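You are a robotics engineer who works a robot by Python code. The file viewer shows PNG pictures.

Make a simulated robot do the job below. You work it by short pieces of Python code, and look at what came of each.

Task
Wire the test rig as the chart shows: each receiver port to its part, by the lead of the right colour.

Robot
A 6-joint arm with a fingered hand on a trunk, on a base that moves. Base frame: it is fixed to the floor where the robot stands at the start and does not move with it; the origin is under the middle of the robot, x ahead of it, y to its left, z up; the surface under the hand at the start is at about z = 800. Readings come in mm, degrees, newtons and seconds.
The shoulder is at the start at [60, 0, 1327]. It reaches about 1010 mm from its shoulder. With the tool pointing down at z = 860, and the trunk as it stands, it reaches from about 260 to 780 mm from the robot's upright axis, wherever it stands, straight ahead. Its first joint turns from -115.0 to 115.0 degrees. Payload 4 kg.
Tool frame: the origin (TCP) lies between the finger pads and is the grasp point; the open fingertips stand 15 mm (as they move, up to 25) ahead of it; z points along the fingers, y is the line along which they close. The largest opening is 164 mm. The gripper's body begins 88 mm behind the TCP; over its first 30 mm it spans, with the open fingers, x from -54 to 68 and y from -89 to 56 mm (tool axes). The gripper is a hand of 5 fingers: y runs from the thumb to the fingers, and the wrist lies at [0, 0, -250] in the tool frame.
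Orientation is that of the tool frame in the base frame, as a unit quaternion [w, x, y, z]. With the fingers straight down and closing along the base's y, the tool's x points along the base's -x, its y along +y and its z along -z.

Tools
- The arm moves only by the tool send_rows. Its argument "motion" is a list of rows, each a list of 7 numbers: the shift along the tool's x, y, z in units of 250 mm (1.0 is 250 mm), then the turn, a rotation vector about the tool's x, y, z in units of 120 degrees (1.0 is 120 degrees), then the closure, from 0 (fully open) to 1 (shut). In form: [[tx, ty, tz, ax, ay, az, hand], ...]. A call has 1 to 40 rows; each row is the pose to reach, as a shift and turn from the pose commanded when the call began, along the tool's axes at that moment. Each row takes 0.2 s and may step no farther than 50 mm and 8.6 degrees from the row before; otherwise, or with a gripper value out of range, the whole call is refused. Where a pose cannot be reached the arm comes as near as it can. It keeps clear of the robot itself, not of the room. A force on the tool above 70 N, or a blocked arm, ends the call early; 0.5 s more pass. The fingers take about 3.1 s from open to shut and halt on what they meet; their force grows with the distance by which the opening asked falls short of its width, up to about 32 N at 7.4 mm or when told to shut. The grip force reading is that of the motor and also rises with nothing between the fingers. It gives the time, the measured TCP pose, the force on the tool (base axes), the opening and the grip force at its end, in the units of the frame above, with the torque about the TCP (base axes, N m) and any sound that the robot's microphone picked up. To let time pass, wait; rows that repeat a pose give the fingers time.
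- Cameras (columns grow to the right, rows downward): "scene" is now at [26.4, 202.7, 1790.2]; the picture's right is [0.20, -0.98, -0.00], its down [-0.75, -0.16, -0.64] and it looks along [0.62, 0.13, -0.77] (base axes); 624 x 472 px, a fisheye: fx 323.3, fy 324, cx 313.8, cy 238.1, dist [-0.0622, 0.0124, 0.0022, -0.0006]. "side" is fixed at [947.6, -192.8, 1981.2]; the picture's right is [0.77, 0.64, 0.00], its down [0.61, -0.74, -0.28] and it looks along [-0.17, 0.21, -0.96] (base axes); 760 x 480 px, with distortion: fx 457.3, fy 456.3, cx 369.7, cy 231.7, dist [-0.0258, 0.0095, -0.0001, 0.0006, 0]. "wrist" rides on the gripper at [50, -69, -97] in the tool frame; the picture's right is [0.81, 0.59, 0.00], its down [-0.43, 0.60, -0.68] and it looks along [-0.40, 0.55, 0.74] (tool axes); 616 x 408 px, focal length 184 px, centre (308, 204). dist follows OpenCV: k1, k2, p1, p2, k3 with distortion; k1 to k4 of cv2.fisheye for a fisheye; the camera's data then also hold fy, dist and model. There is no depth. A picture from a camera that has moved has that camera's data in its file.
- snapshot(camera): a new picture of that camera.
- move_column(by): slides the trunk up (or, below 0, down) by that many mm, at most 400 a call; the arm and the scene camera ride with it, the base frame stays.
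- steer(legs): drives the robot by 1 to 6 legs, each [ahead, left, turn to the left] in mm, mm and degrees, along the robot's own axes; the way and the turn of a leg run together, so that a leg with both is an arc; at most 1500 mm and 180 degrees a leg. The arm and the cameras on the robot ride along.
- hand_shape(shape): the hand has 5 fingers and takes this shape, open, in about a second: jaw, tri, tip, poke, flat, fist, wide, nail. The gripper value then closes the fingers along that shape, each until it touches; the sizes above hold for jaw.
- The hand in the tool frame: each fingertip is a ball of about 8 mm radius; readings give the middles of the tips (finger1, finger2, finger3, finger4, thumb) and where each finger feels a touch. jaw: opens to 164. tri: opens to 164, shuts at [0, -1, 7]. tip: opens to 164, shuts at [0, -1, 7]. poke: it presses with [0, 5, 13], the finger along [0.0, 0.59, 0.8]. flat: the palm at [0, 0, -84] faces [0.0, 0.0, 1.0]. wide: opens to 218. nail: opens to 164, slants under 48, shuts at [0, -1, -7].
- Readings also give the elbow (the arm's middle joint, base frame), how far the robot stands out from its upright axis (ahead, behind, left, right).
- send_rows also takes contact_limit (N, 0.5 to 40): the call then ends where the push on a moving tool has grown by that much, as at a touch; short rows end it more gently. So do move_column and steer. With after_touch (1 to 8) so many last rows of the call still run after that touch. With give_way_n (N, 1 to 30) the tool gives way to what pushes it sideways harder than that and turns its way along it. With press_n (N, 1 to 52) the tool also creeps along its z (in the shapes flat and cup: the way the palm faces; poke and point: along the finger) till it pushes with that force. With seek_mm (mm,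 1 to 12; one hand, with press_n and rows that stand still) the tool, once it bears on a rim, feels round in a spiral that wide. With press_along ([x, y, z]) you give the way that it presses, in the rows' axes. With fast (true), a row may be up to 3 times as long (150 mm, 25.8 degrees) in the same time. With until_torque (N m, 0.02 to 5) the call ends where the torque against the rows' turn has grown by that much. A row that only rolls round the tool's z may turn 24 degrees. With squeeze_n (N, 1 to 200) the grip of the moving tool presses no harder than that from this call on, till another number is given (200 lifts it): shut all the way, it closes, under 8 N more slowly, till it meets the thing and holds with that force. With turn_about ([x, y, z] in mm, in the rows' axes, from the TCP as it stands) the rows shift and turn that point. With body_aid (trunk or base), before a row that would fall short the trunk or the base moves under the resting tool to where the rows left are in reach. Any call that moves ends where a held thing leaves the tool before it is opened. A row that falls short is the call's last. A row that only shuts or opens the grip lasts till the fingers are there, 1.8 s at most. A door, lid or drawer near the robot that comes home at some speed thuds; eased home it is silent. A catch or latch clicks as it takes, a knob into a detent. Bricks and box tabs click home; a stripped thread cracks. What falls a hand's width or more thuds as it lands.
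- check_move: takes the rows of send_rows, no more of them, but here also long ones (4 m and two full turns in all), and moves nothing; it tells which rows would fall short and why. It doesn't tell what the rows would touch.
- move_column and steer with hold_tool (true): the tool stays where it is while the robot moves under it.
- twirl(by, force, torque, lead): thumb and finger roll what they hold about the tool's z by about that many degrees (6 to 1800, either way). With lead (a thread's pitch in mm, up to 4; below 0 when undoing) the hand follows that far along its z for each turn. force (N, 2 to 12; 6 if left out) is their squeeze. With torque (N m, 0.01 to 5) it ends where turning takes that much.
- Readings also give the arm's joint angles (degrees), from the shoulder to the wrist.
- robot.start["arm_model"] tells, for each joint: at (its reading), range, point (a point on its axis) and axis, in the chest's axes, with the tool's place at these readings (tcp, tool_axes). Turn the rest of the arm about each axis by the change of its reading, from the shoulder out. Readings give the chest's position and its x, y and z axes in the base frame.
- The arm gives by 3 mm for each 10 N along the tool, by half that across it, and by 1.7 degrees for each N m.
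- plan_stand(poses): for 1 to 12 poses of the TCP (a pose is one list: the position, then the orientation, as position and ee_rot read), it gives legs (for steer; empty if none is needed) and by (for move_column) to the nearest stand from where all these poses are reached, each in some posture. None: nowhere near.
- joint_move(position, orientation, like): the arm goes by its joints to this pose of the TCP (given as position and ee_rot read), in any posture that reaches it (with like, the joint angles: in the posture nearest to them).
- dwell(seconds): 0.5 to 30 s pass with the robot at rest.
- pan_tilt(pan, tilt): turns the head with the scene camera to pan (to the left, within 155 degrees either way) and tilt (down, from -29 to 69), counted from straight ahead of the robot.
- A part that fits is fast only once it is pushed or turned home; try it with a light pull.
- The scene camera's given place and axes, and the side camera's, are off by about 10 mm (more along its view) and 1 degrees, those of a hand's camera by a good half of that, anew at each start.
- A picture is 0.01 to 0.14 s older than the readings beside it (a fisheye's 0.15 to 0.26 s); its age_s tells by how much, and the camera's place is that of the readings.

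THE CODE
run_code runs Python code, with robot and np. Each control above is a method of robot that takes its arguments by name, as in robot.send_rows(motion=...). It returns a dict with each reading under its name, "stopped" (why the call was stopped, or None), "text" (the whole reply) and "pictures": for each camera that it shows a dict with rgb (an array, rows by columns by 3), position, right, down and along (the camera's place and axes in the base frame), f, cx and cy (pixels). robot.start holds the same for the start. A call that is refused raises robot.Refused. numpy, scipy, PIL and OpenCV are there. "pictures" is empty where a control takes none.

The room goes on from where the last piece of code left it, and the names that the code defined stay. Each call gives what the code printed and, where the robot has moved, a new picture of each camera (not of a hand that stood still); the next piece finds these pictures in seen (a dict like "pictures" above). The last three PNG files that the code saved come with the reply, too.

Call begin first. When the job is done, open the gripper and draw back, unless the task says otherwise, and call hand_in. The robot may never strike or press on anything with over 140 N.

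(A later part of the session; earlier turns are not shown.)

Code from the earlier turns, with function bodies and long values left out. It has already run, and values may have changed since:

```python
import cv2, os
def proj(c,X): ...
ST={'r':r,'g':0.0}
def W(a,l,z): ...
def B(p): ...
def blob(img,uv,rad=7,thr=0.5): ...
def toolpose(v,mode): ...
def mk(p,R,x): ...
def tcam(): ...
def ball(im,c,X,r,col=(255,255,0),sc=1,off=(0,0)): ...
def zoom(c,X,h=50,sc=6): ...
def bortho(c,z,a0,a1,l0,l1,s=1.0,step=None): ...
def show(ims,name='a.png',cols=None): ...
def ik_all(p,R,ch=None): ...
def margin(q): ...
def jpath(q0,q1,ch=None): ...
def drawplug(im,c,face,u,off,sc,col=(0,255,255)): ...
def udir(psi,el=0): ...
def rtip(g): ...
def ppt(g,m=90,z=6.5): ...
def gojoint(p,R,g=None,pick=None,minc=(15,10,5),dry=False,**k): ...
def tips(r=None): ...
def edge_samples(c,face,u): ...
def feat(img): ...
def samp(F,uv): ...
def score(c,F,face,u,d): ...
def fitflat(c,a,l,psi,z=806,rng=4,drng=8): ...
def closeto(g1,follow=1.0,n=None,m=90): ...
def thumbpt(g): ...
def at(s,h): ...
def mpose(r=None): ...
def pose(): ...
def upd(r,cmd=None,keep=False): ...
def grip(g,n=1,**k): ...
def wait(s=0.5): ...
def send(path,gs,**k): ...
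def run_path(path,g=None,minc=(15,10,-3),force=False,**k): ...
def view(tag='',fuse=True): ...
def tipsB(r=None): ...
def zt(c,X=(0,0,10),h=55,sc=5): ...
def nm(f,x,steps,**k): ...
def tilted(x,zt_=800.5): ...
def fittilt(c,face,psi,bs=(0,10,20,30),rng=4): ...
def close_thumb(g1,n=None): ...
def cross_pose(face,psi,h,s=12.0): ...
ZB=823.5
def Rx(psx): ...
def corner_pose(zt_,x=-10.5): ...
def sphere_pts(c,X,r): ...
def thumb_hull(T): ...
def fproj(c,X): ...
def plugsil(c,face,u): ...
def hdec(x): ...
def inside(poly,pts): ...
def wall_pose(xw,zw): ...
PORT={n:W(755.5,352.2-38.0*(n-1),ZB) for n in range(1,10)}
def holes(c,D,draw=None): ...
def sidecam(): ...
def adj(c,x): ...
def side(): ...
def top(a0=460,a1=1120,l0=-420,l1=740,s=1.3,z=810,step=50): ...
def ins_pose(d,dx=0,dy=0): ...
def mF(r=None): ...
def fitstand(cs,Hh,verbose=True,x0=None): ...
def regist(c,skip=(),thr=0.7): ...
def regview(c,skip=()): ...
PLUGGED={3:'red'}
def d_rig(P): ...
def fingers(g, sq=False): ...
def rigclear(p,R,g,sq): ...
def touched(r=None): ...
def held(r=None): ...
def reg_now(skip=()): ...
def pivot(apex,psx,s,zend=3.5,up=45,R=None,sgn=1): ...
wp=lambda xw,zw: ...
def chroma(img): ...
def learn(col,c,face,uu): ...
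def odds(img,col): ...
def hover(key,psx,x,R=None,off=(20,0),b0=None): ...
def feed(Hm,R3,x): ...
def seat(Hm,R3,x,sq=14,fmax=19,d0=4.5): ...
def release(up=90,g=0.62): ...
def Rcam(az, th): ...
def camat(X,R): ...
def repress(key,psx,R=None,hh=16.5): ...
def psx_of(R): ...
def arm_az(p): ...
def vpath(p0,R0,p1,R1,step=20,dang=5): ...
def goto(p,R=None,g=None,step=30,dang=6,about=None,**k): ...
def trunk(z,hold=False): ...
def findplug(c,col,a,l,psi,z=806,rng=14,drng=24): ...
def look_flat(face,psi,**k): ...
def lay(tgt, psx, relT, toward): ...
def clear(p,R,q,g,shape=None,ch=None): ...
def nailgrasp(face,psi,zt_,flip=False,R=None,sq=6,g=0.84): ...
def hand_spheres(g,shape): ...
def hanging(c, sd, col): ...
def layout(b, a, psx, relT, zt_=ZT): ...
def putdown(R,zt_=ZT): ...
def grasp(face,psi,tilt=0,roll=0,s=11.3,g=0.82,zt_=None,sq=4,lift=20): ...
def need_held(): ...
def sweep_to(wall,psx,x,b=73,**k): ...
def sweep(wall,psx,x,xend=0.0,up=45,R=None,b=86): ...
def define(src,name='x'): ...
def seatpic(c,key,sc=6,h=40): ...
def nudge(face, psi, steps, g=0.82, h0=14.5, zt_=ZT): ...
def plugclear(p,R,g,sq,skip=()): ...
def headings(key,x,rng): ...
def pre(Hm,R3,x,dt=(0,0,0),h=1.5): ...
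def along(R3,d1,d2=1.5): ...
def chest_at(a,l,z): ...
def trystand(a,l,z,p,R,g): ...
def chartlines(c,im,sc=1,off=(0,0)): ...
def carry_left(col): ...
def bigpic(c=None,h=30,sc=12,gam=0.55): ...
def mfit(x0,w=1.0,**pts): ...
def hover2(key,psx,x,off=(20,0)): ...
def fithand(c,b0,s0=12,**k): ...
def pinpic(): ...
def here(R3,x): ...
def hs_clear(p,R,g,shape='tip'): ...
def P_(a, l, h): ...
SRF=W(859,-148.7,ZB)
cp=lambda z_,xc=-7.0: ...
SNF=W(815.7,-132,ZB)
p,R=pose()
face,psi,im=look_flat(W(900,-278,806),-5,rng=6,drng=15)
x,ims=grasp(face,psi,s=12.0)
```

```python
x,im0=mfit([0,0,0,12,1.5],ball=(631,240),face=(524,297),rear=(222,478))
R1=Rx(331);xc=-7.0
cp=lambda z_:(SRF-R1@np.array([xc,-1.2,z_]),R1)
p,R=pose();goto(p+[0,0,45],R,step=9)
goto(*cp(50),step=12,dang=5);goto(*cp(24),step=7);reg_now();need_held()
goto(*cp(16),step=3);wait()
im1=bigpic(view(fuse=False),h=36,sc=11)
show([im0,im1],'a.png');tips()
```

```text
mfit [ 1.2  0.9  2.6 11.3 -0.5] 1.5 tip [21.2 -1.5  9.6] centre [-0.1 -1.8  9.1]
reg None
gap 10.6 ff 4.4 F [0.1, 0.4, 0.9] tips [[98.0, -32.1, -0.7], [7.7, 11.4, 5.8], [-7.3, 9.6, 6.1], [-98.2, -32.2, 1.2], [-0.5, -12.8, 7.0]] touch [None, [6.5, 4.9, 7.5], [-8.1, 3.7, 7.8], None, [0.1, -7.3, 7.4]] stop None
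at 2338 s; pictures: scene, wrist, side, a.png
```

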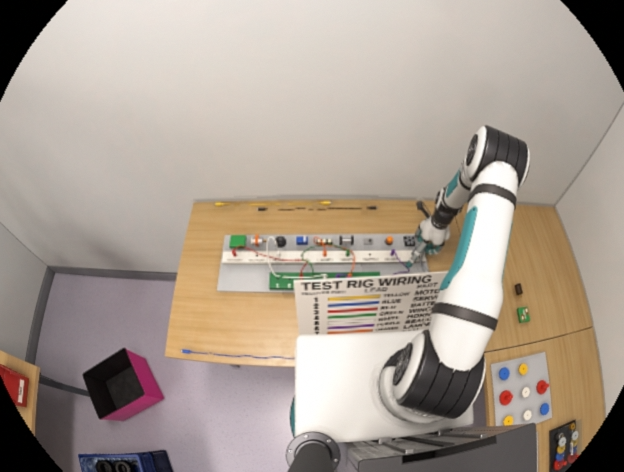

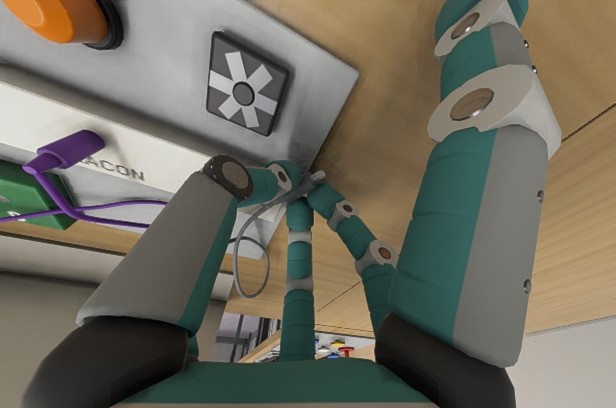

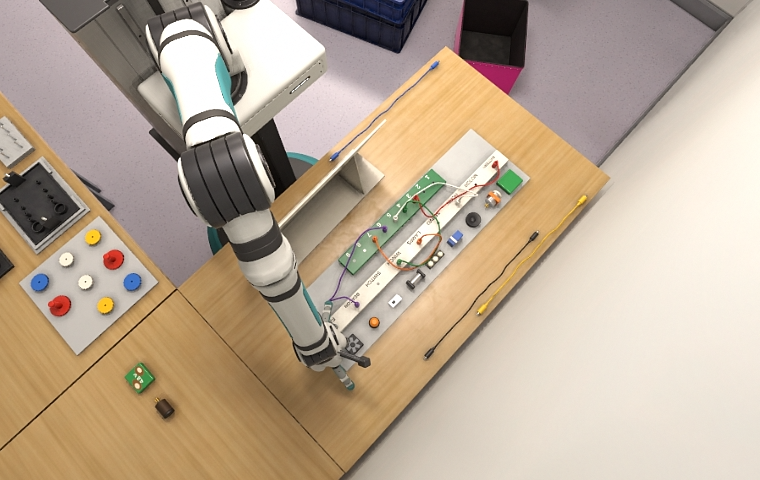

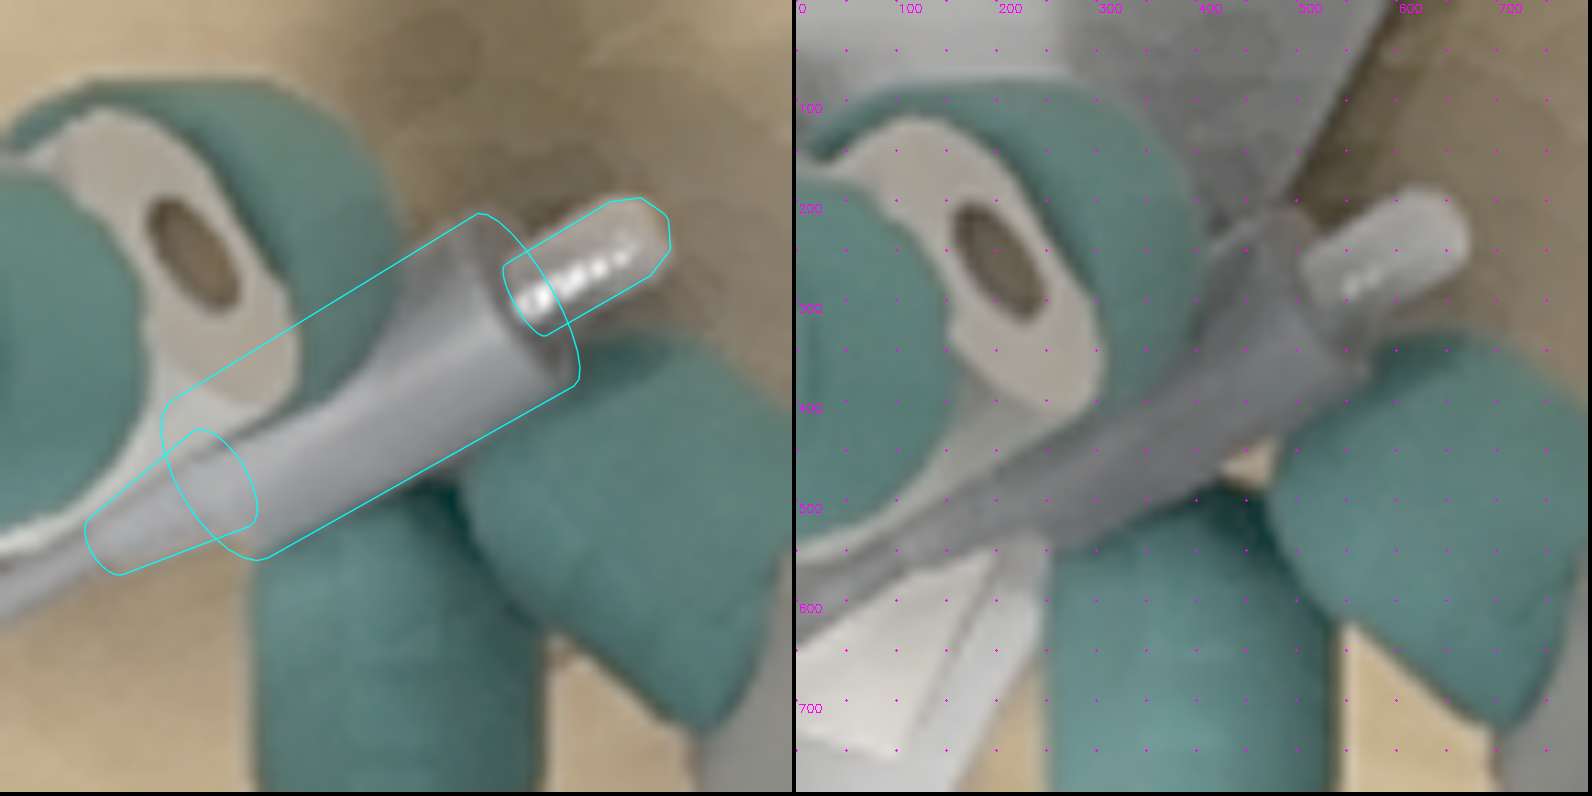

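```python
c=view(fuse=False)
def edges(c,segs,cen,h=60,sc=7,gam=0.6):
    im,off=zoom(c,cen,h,sc);im=np.clip(255*(im/255.)**gam,0,255).astype(np.uint8)
    for A,Bq in segs:
        t=np.linspace(0,1,30)[:,None];P=np.array(A)*(1-t)+np.array(Bq)*t
        q=(proj(c,P)-off+0.5)*sc-0.5
        for u,v in q[::1]: cv2.circle(im,(int(round(u)),int(round(v))),1,(255,0,0),-1)
    return im
segs=[(W(859,-148.7,ZB),W(815.7,-148.7,ZB)),(W(859,-148.7,ZB),W(859,-60,ZB)),(W(815.7,-148.7,805.5),W(859,-148.7,805.5)),(W(938,-160,805.5),W(716,-160,805.5)),(W(938,-160,805.5),W(938,-60,805.5))]
show([edges(c,segs,SRF,h=80,sc=6)],'a.png')
```

```text
at 2338 s; pictures: a.png
```

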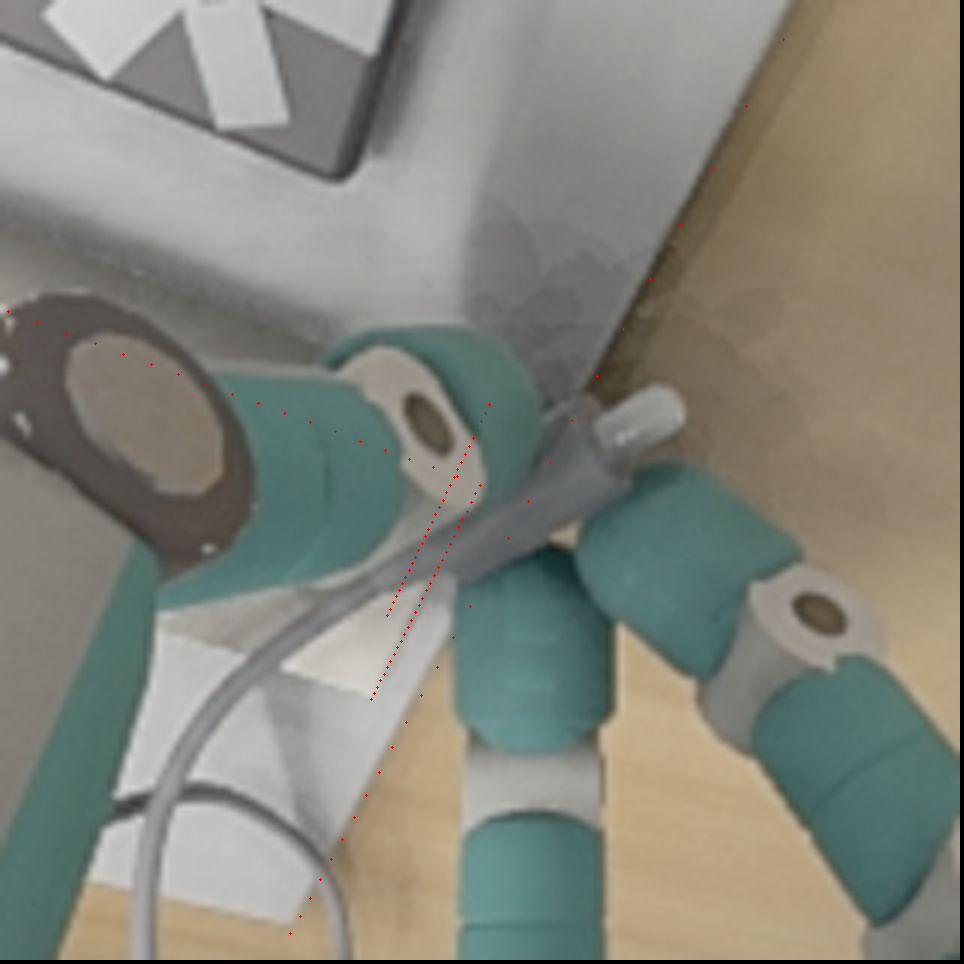

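```python
ims=[]
for z_ in (12,9):
    goto(*cp(z_),step=1.2,contact_limit=12,minc=(10,5,-10));wait();tips()
    ims.append(bigpic(view(fuse=False),h=36,sc=9))
show(ims,'a.png')
```

```text
gap 10.8 ff 3.9 F [0.8, 0.1, 6.8] tips [[98.0, -32.1, -0.7], [7.8, 10.9, 6.4], [-7.0, 11.0, 6.0], [-98.2, -32.2, 1.2], [-0.1, -12.9, 5.4]] touch [None, [6.9, 4.3, 7.8], [-7.1, 4.8, 7.0], None, [-0.7, -6.5, 7.0]] stop None
gap 10.2 ff 4.3 F [-0.1, -0.3, 0.9] tips [[98.0, -32.1, -0.7], [7.7, 10.1, 5.7], [-7.9, 10.1, 6.1], [-98.2, -32.2, 1.2], [0.9, -11.1, 6.3]] touch [None, [6.0, 4.8, 8.1], [-5.1, 5.5, 4.3], None, [0.0, -6.6, 6.7]] stop None
at 2341 s; pictures: scene, wrist, side, a.png
```

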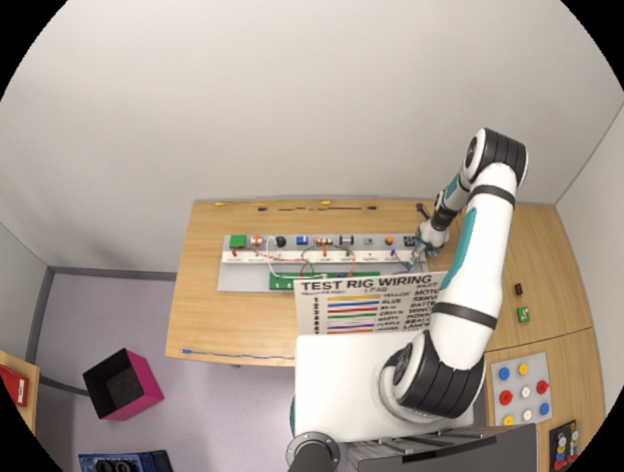

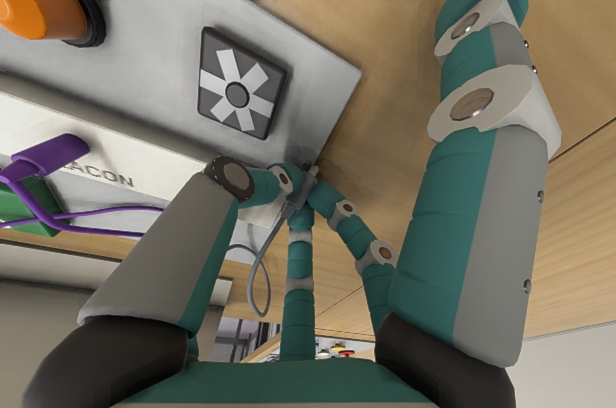

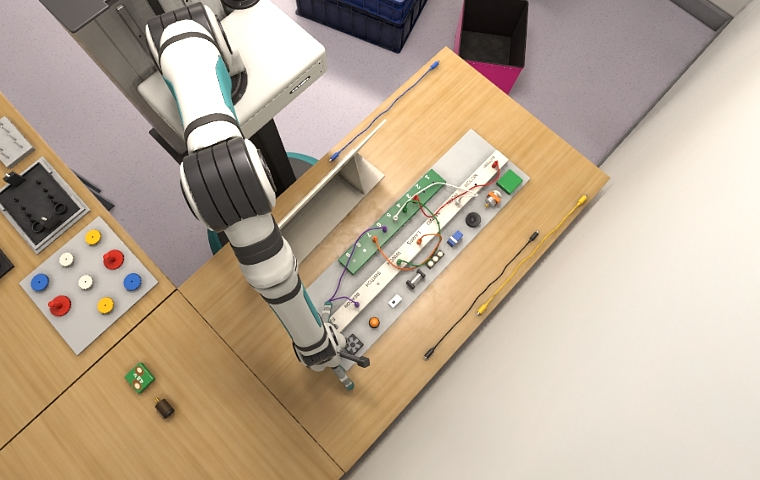

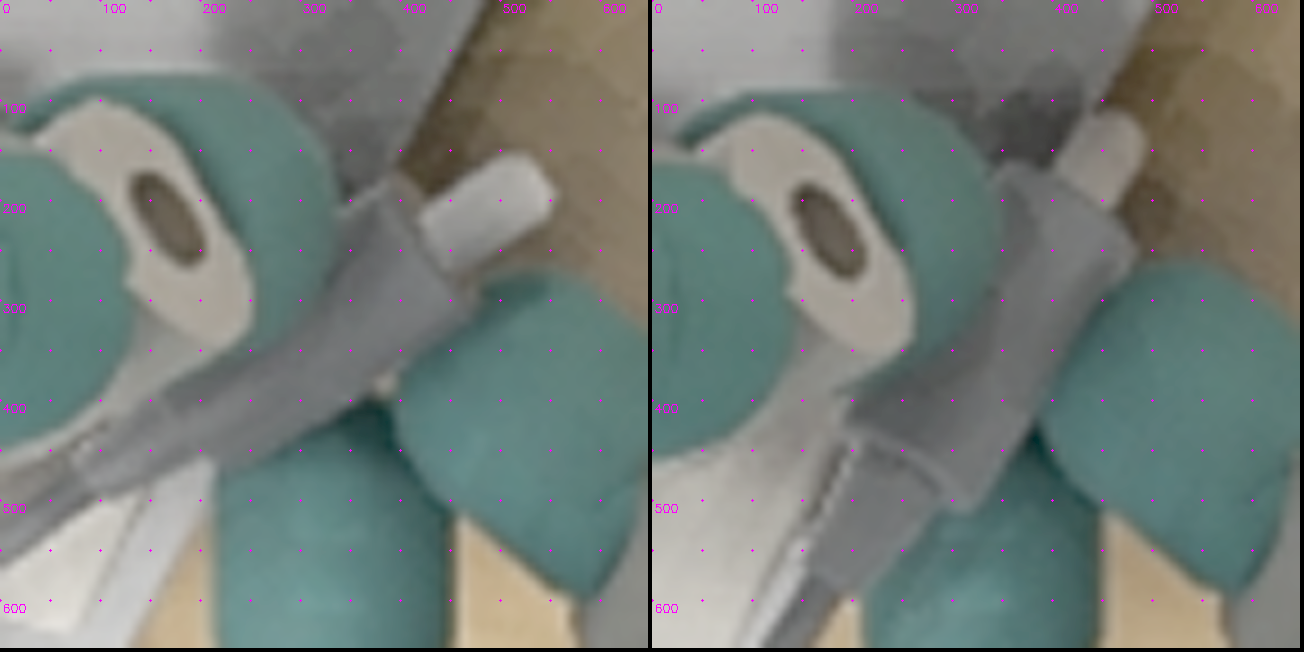

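```python
x,im0=mfit([45,0,0,12,0],ball=(455,147),rear=(253,462),cone=(183,572))
show([im0],'a.png')
```

```text
mfit [52.1 -1.1  0.1 13.8  1.5] 0.7 tip [14.5 -0.3 25.3] centre [-0.1  0.2  6.6]
at 2341 s; pictures: a.png
```

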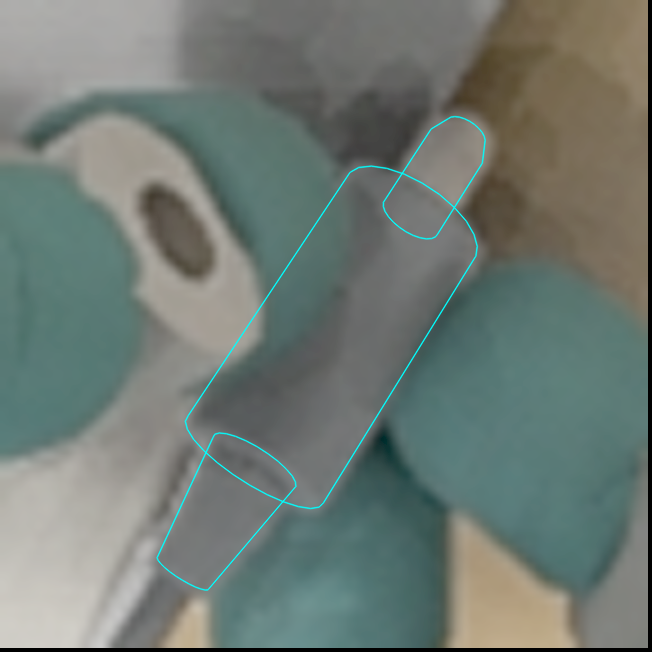

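```python
p,_=pose();goto(p+[0,0,12]+R1@np.array([1.0,0,0]),R1,step=3);goto(*cp(50),step=9);need_held()
im0=bigpic(view(),h=36,sc=9)
x1,im=sweep_to(SNF,0,x,b=80,up=55)
show([im0,im],'a.png');tips()
```

```text
reg None
hc [13.  -0.2 23.4] z0 20.4 xend 6.1 rig clear [8.  9.9] [ 5.9 10.9]
gap 10.4 ff 4.5 F [0.7, -0.1, -0.2] tips [[98.0, -32.1, -0.7], [7.9, 8.6, 5.5], [-6.4, 10.2, 6.4], [-98.2, -32.2, 1.2], [0.3, -11.4, 6.2]] touch [None, [2.8, 5.7, 6.0], [-3.0, 5.5, 5.0], None, [0.4, -7.0, 6.0]] stop None
at 2353 s; pictures: scene, wrist, side, a.png
```

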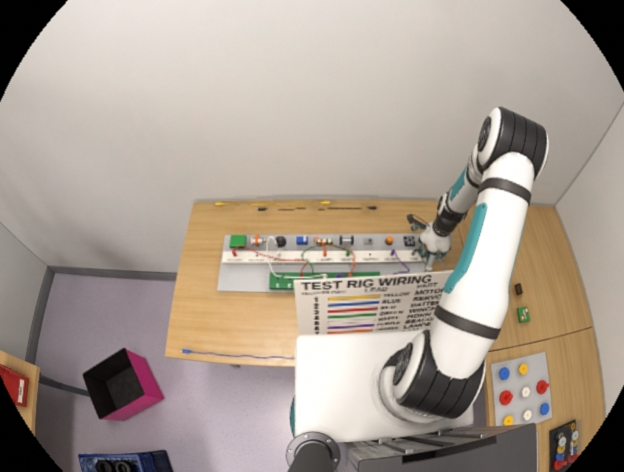

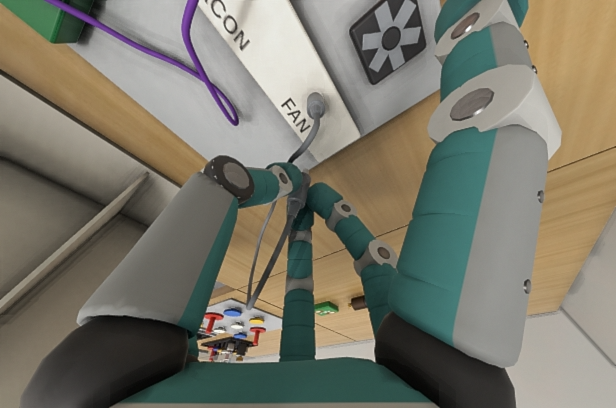

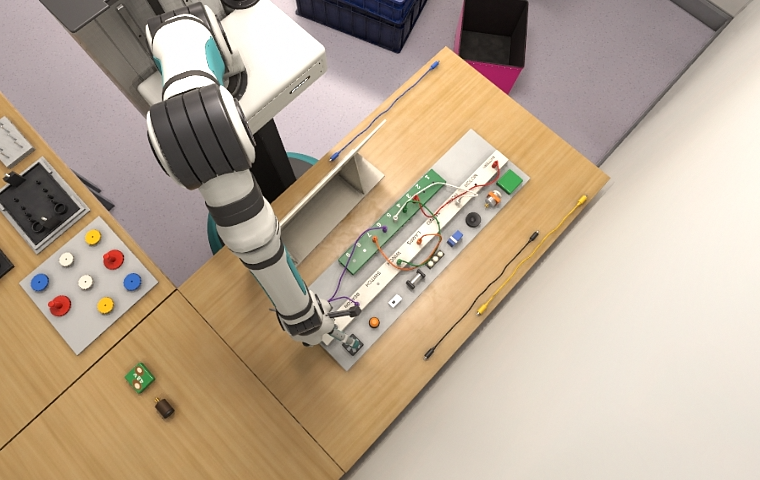

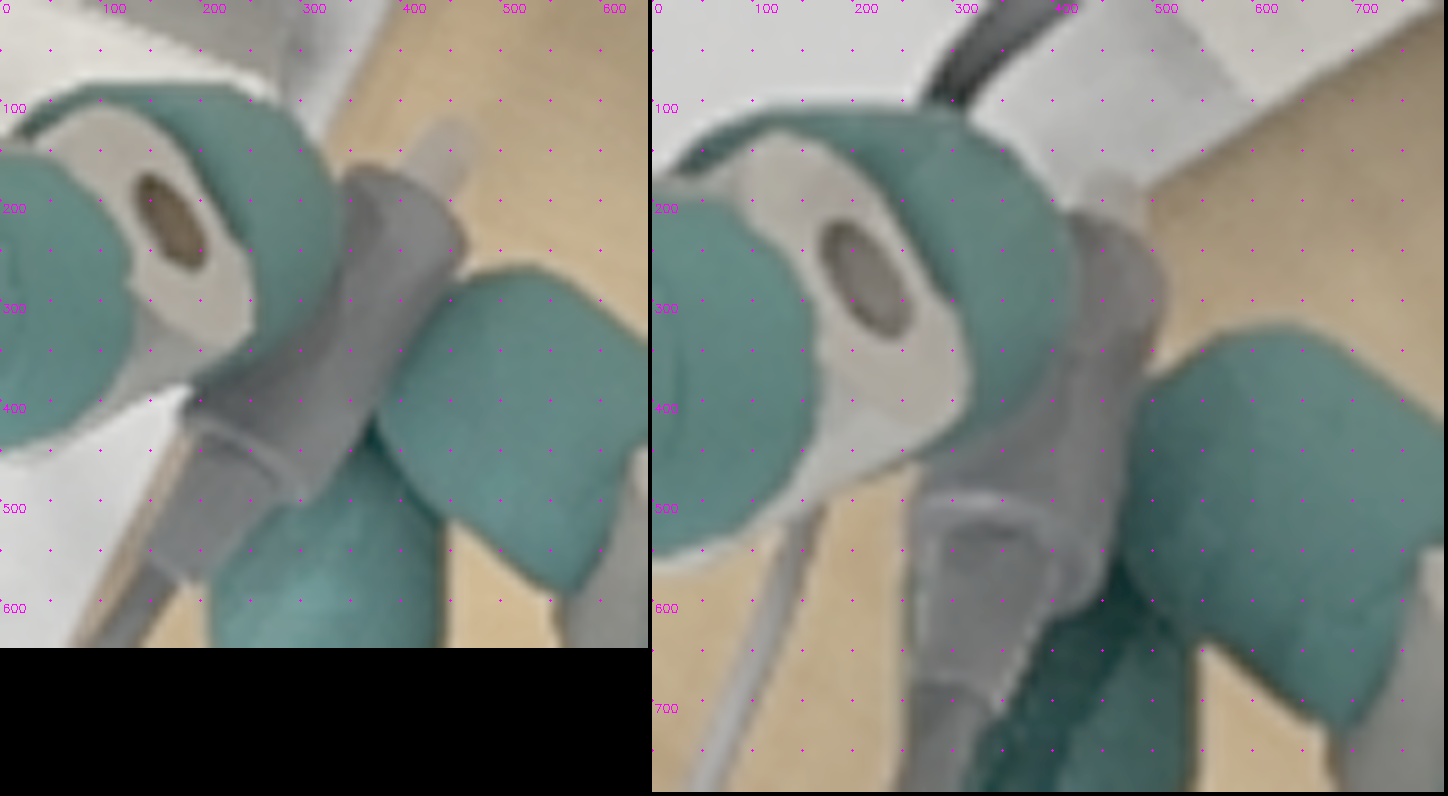

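```python
x,im0=mfit([78,0,0,13.5,1.5],ball=(460,205),rear=(351,562),cone=(310,708))
show([im0,top(600,1000,-320,300,s=1.6)],'a.png')
headings(8,x,[0,30,60,75,85,90,100,270,280,300,330])
```

```text
mfit [74.2 -2.4  0.3 13.4  1.3] 1.5 tip [ 6.1 -0.9 29. ] centre [-0.3  0.   6.6]
0 plugs [-8.4, -11.2, -14.6, -13.8] splayed [np.float64(-4.4), np.float64(2.0)]
30 plugs [2.9, 3.7, 3.8, 4.8] splayed [np.float64(7.0), np.float64(13.0)]
60 plugs [12.4, 10.2, 10.2, 10.2] splayed [np.float64(7.0), np.float64(10.2)]
75 plugs [2.0, -6.1, -6.1, -6.1] splayed [np.float64(2.0), np.float64(-6.1)]
85 plugs [13.8, 12.1, 12.1, 12.1] splayed [np.float64(7.0), np.float64(12.1)]
90 plugs [15.5, 15.6, 16.7, 19.9] splayed [np.float64(7.0), np.float64(20.5)]
100 plugs [10.5, 11.3, 11.4, 13.8] splayed [np.float64(12.7), np.float64(28.9)]
270 plugs [15.9, 16.0, 17.1, 20.1] splayed [np.float64(8.2), np.float64(21.9)]
280 plugs [7.3, 2.4, 2.4, 2.4] splayed [np.float64(7.0), np.float64(2.4)]
300 plugs [12.4, 9.9, 9.9, 9.9] splayed [np.float64(7.0), np.float64(9.9)]
330 plugs [3.4, 4.3, 4.4, 5.3] splayed [np.float64(7.0), np.float64(17.5)]
at 2353 s; pictures: a.png
```

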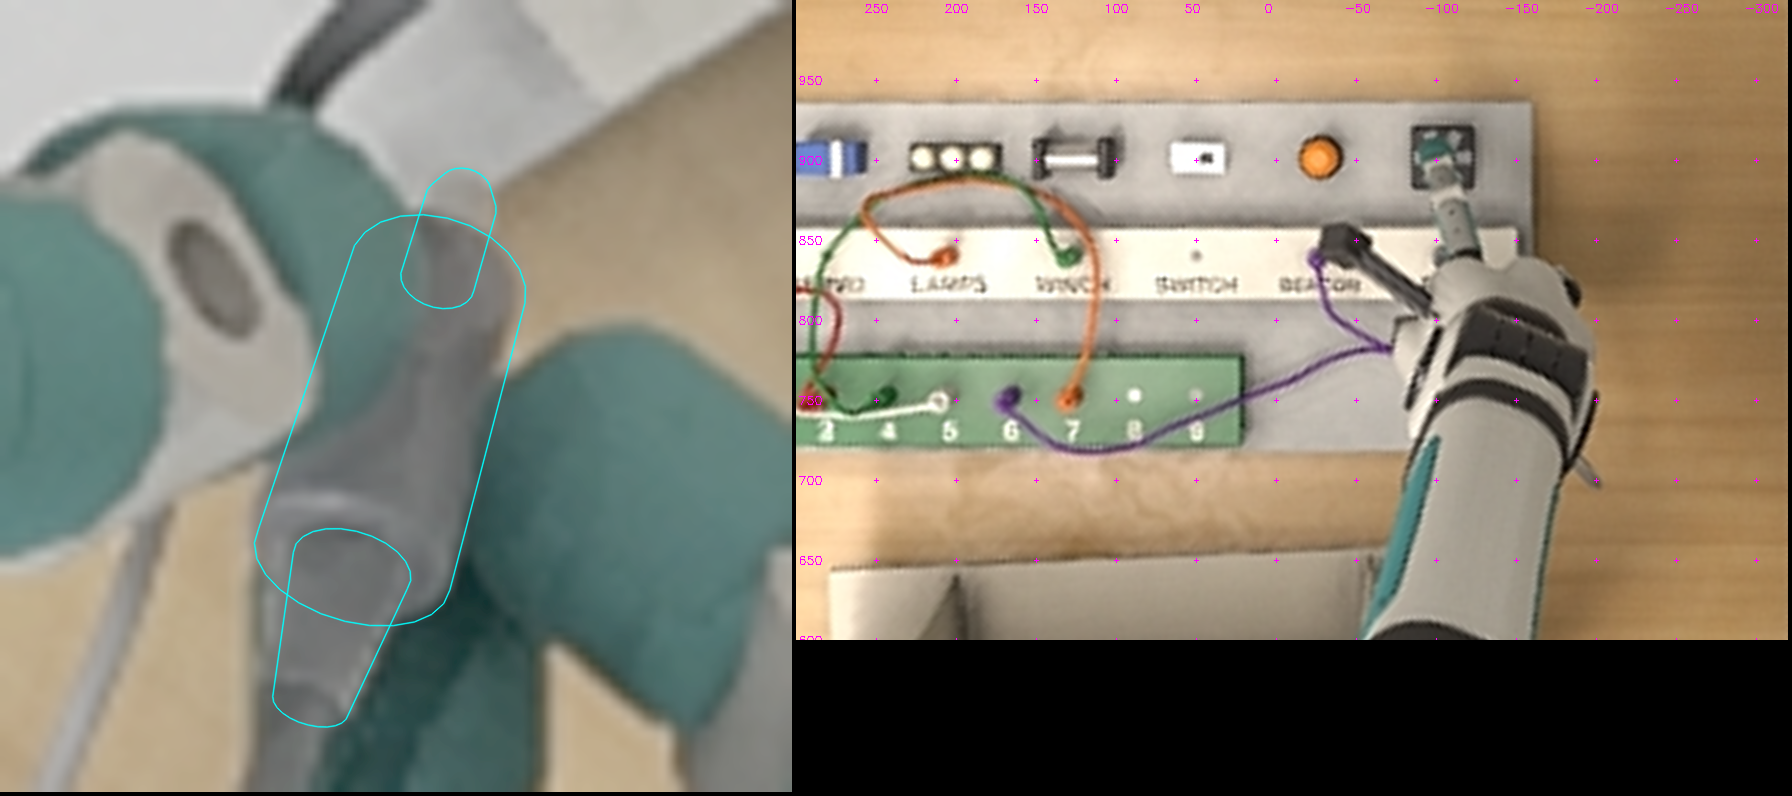

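```python
p,R=pose();goto(W(790,-90,990),R,step=12);need_held()
goto(W(765,20,990),Rx(90),step=12,dang=5);need_held()
Hm,R3,c=hover2(8,90,x)
im=bigpic(view(fuse=False),h=36,sc=11)
show([im,zt(c,h=90,sc=4)],'a.png');tips()
```

```text
reg (array([1.2, 1.2]), 1)
hole 8 [0. 0.] 1.15
gap 10.4 ff 3.4 F [-0.1, -0.6, 0.2] tips [[98.0, -32.1, -0.7], [7.9, 8.6, 5.5], [-6.4, 10.2, 6.4], [-98.2, -32.2, 1.2], [0.3, -11.4, 6.2]] touch [None, [3.6, 5.5, 7.3], [-3.4, 5.0, 4.5], None, [-0.1, -6.7, 5.9]] stop None
at 2365 s; pictures: scene, wrist, side, a.png
```

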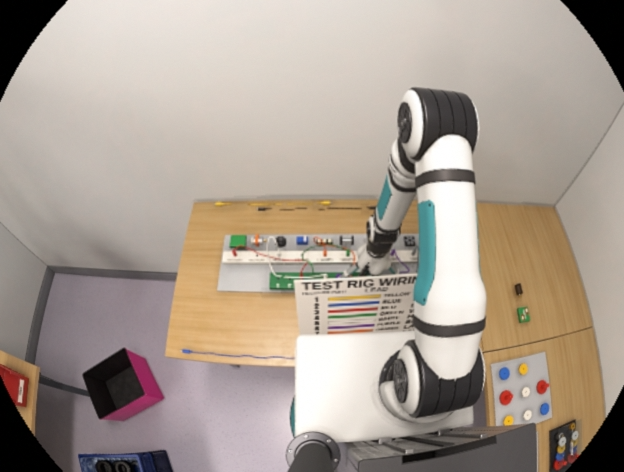

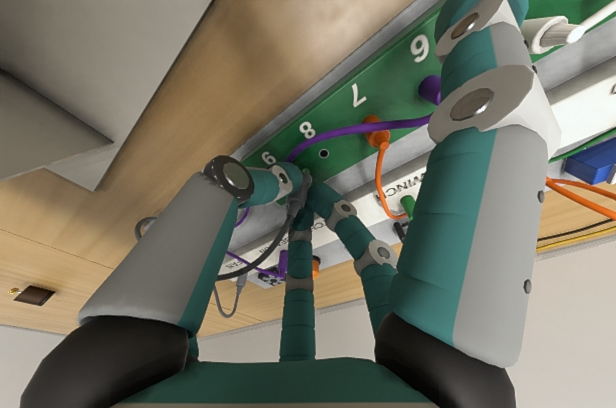

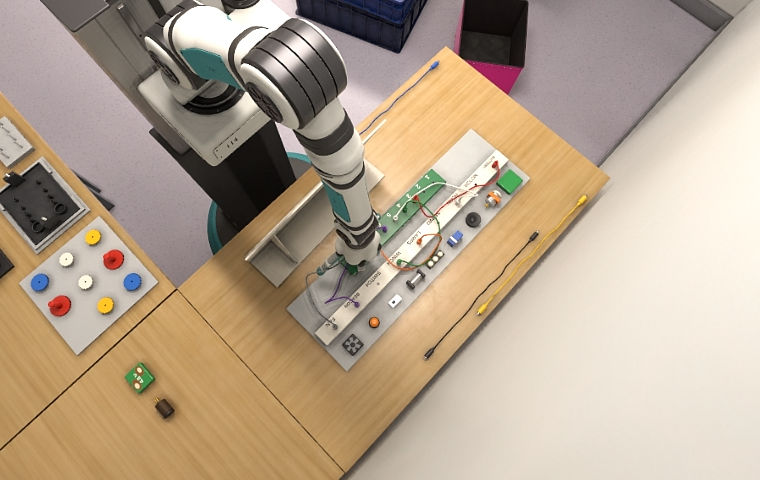

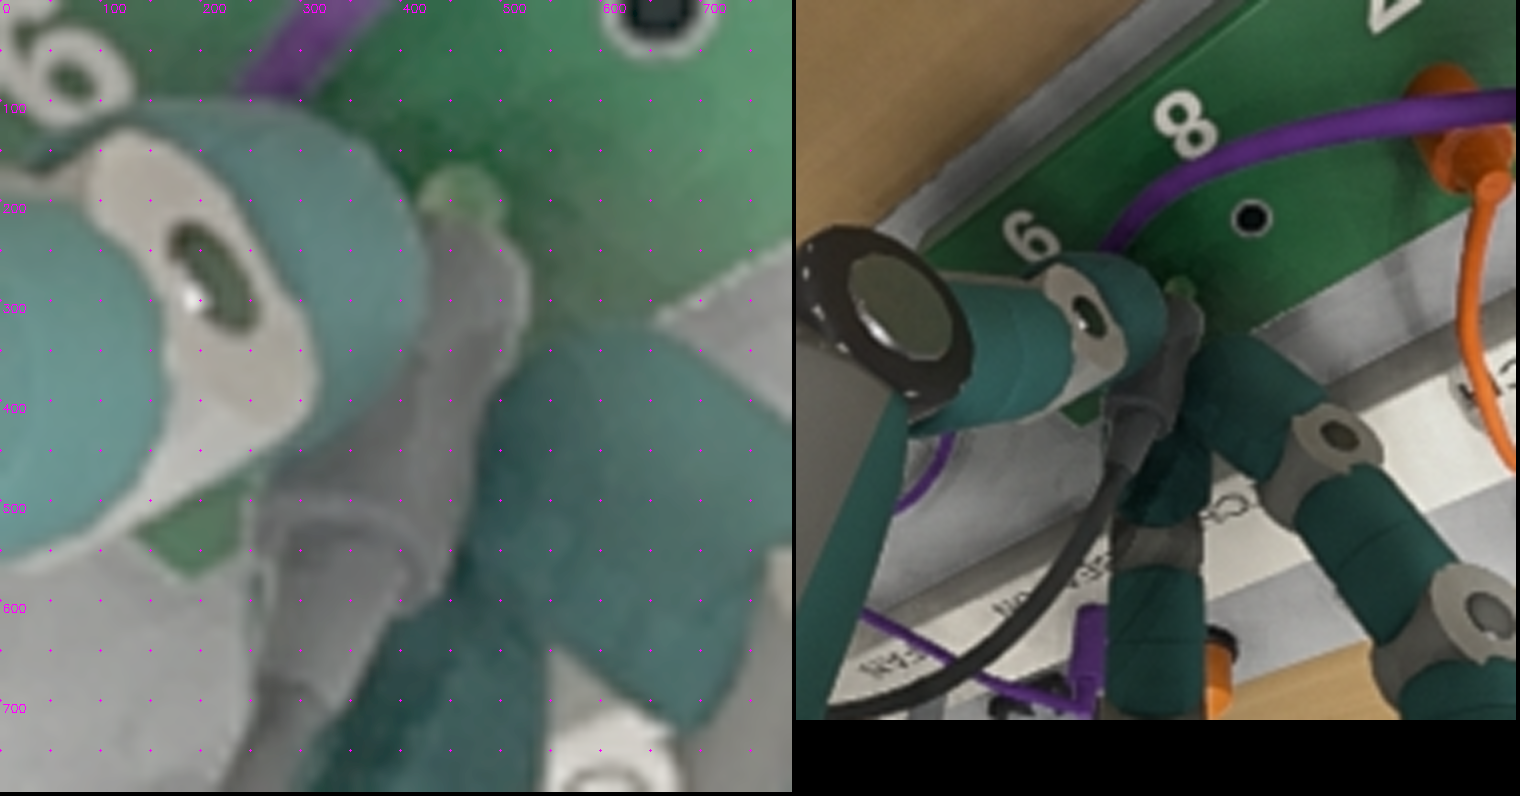

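```python
x,_=mfit(x,ball=(461,203),rear=(352,562),cone=(298,705))
ims=pre(Hm,R3,x);show(ims,'a.png');tips()
```

```text
mfit [73.3 -2.1  0.4 13.5  1.3] 3.3 tip [ 6.4 -0.9 29.1] centre [-0.4 -0.   6.6]
gap 10.4 ff 4.6 F [-0.2, -0.1, -0.1] tips [[98.0, -32.1, -0.7], [7.9, 8.6, 5.5], [-6.4, 10.2, 6.4], [-98.2, -32.2, 1.2], [0.3, -11.4, 6.2]] touch [None, [3.1, 4.5, 6.6], [-2.9, 4.9, 5.3], None, [-0.4, -7.5, 6.0]] stop None
at 2367 s; pictures: scene, wrist, side, a.png
```

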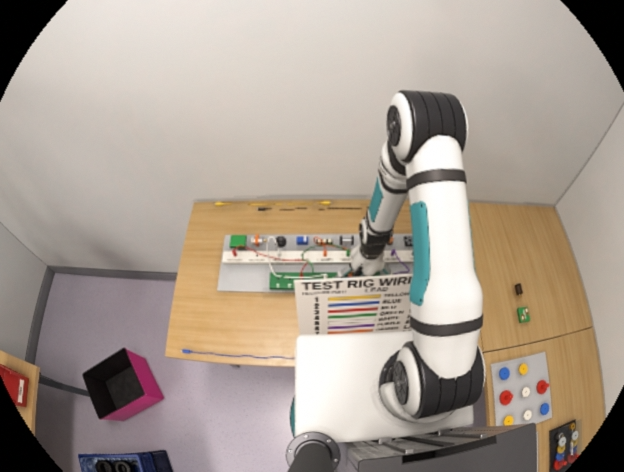

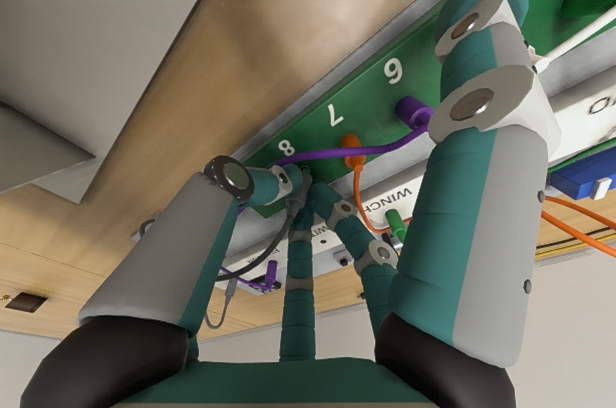

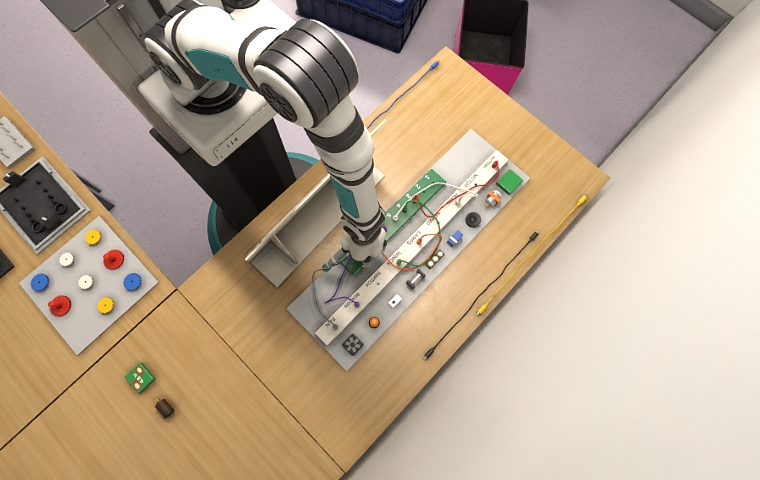

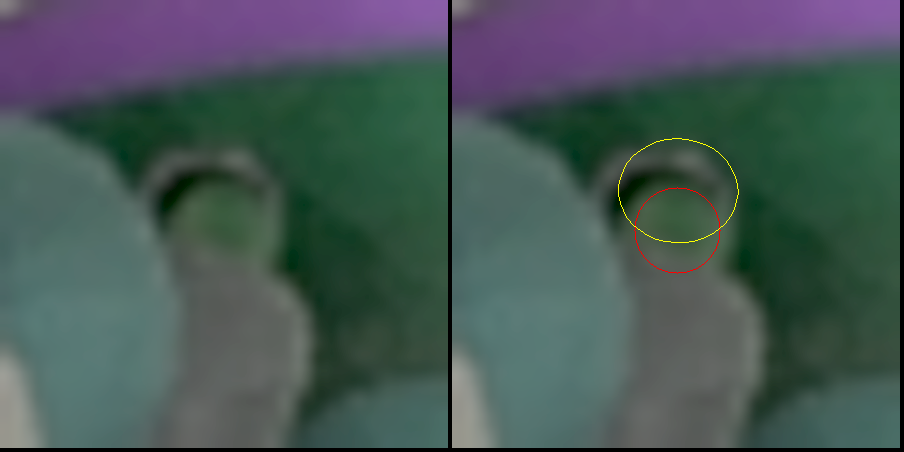

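```python
im=along(R3,(-1.15,0.5,4),1.5);show([im],'a.png');tips()
```

```text
fed [-0.1  0.1  0.9] stopped in row 9: the force on the tool changed by as much as was asked; the commanded pose now lies on the row's line, as far along as the tool got
gap 10.4 ff 4.5 F [-0.7, 0.5, 2.1] tips [[98.0, -32.1, -0.7], [7.9, 8.6, 5.5], [-6.4, 10.2, 6.4], [-98.2, -32.2, 1.2], [0.3, -11.4, 6.2]] touch [None, [3.0, 5.2, 6.0], [-2.9, 5.4, 4.8], None, [0.2, -6.8, 6.2]] stop None
at 2370 s; pictures: scene, wrist, side, a.png
```

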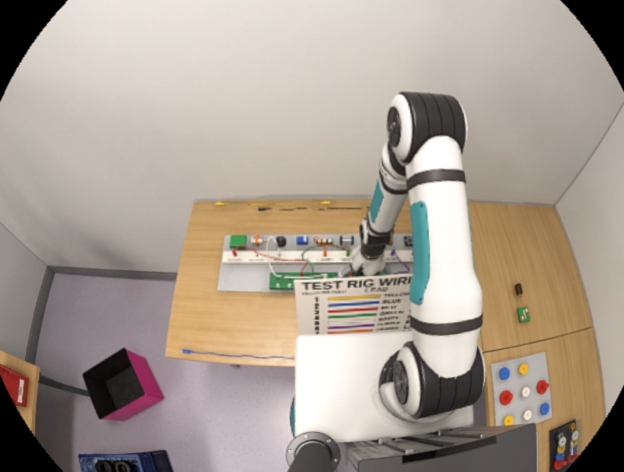

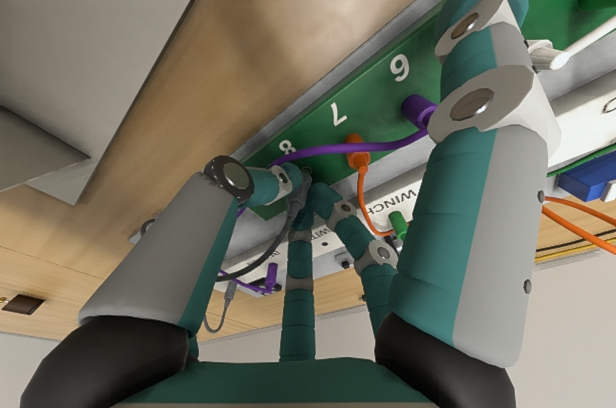

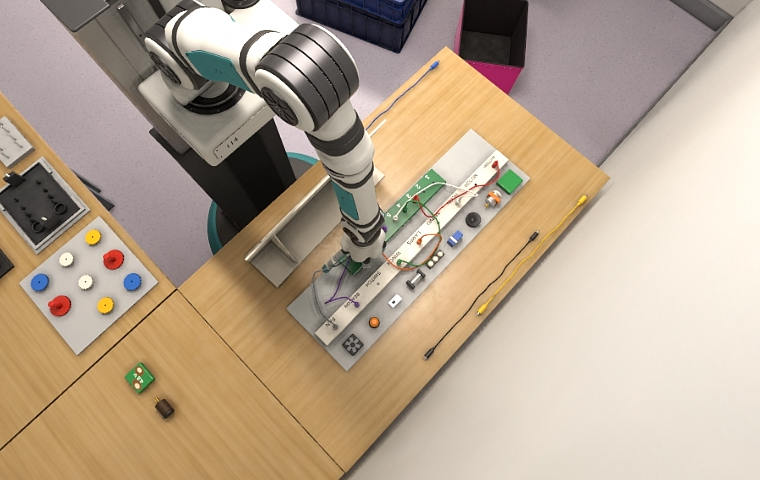

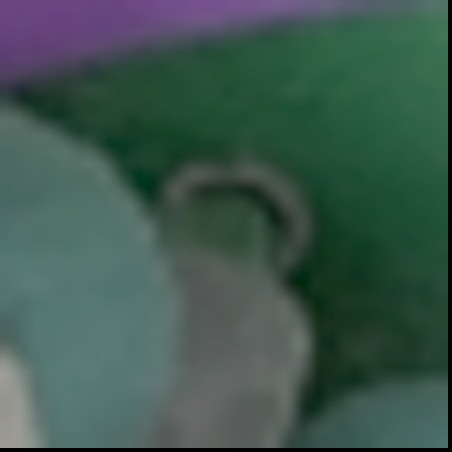

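```python
Hm=here(R3,x)+R3@np.array([0.3,0.25,0]);print(B(Hm-PORT[8]))
dep,Fp=seat(Hm,R3,x)
show([bigpic(view(fuse=False),h=36,sc=9)],'a.png');tips()
```

```text
[2.  0.1 0. ]
upright [-0.1 -1.6  3.4] None
  d 6.0 depth 6.4 F [ 0.  -1.4  3.3] gap 10.6  
  d 7.5 depth 6.2 F [ 0.4 -1.4  5.3] gap 10.6  
  d 9.0 depth 7.2 F [-0.4 -1.5  6.3] gap 10.6  
  d 10.5 depth 8.6 F [-1.  -1.6  8.2] gap 10.6  
  d 11.7 depth 10.1 F [-0.5 -1.7  7.2] gap 10.6  
  d 13.2 depth 12.2 F [-0.1 -0.6  7.2] gap 10.6  
  d 14.7 depth 12.6 F [-0.8 -0.1 10.6] gap 10.9  
  d 15.9 depth 13.0 F [-1.4  0.2 11.8] gap 10.9  
  d 17.1 depth 13.4 F [-1.9  0.2 14.6] gap 11.1  
  d 18.3 depth 13.3 F [-1.   0.8 16.7] gap 11.2  
  d 19.5 depth 13.7 F [-0.8 -1.6 19.1] gap 11.2  
unloaded depth 12.1 F [ 0.2 -0.2  1. ]; pull -3.0 N; end [-1.2 -1.9  3.5]
gap 11.0 ff 13.6 F [-1.6, -1.6, 3.5] tips [[89.0, -28.9, 5.0], [6.1, 8.0, 5.1], [-6.8, 8.9, 5.9], [-89.9, -28.6, 5.3], [0.2, -10.6, 5.2]] touch [None, [2.9, 3.8, 5.3], [-4.1, 4.6, 5.9], None, [-0.4, -7.5, 5.9]] stop None
at 2392 s; pictures: scene, wrist, side, a.png
```

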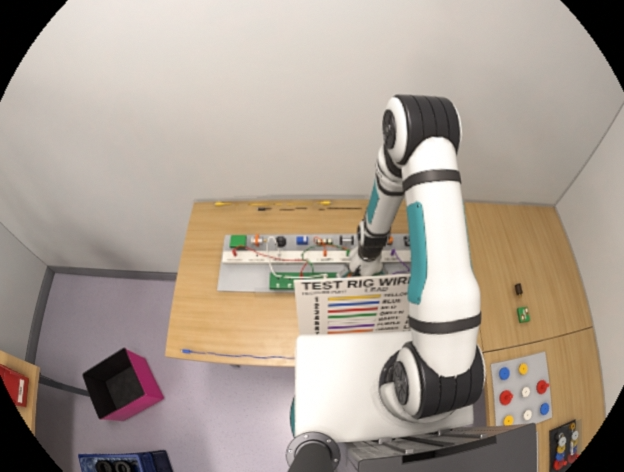

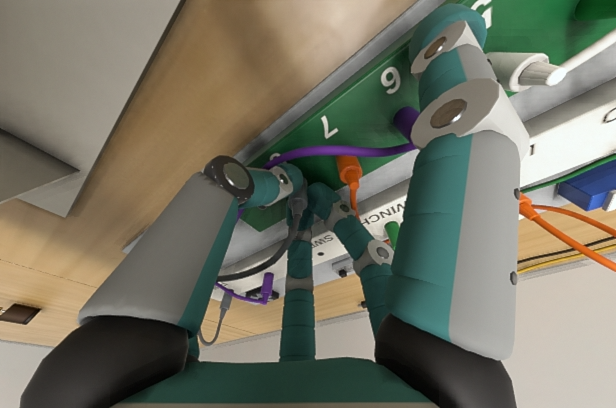

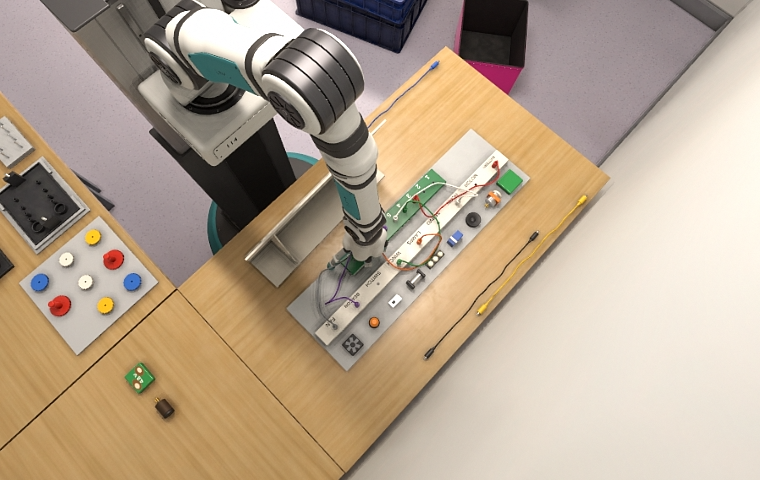

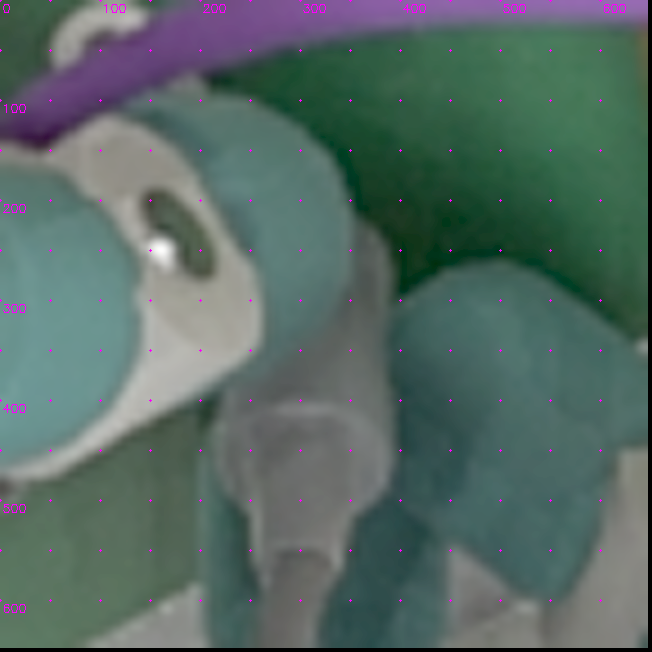

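```python
PLUGGED[8]='grey'
c=release(up=110)
show(seatpic(c,8)+[top(600,1000,-320,300,s=1.6)],'a.png')
```

```text
at 2399 s; pictures: scene, wrist, side, a.png
```

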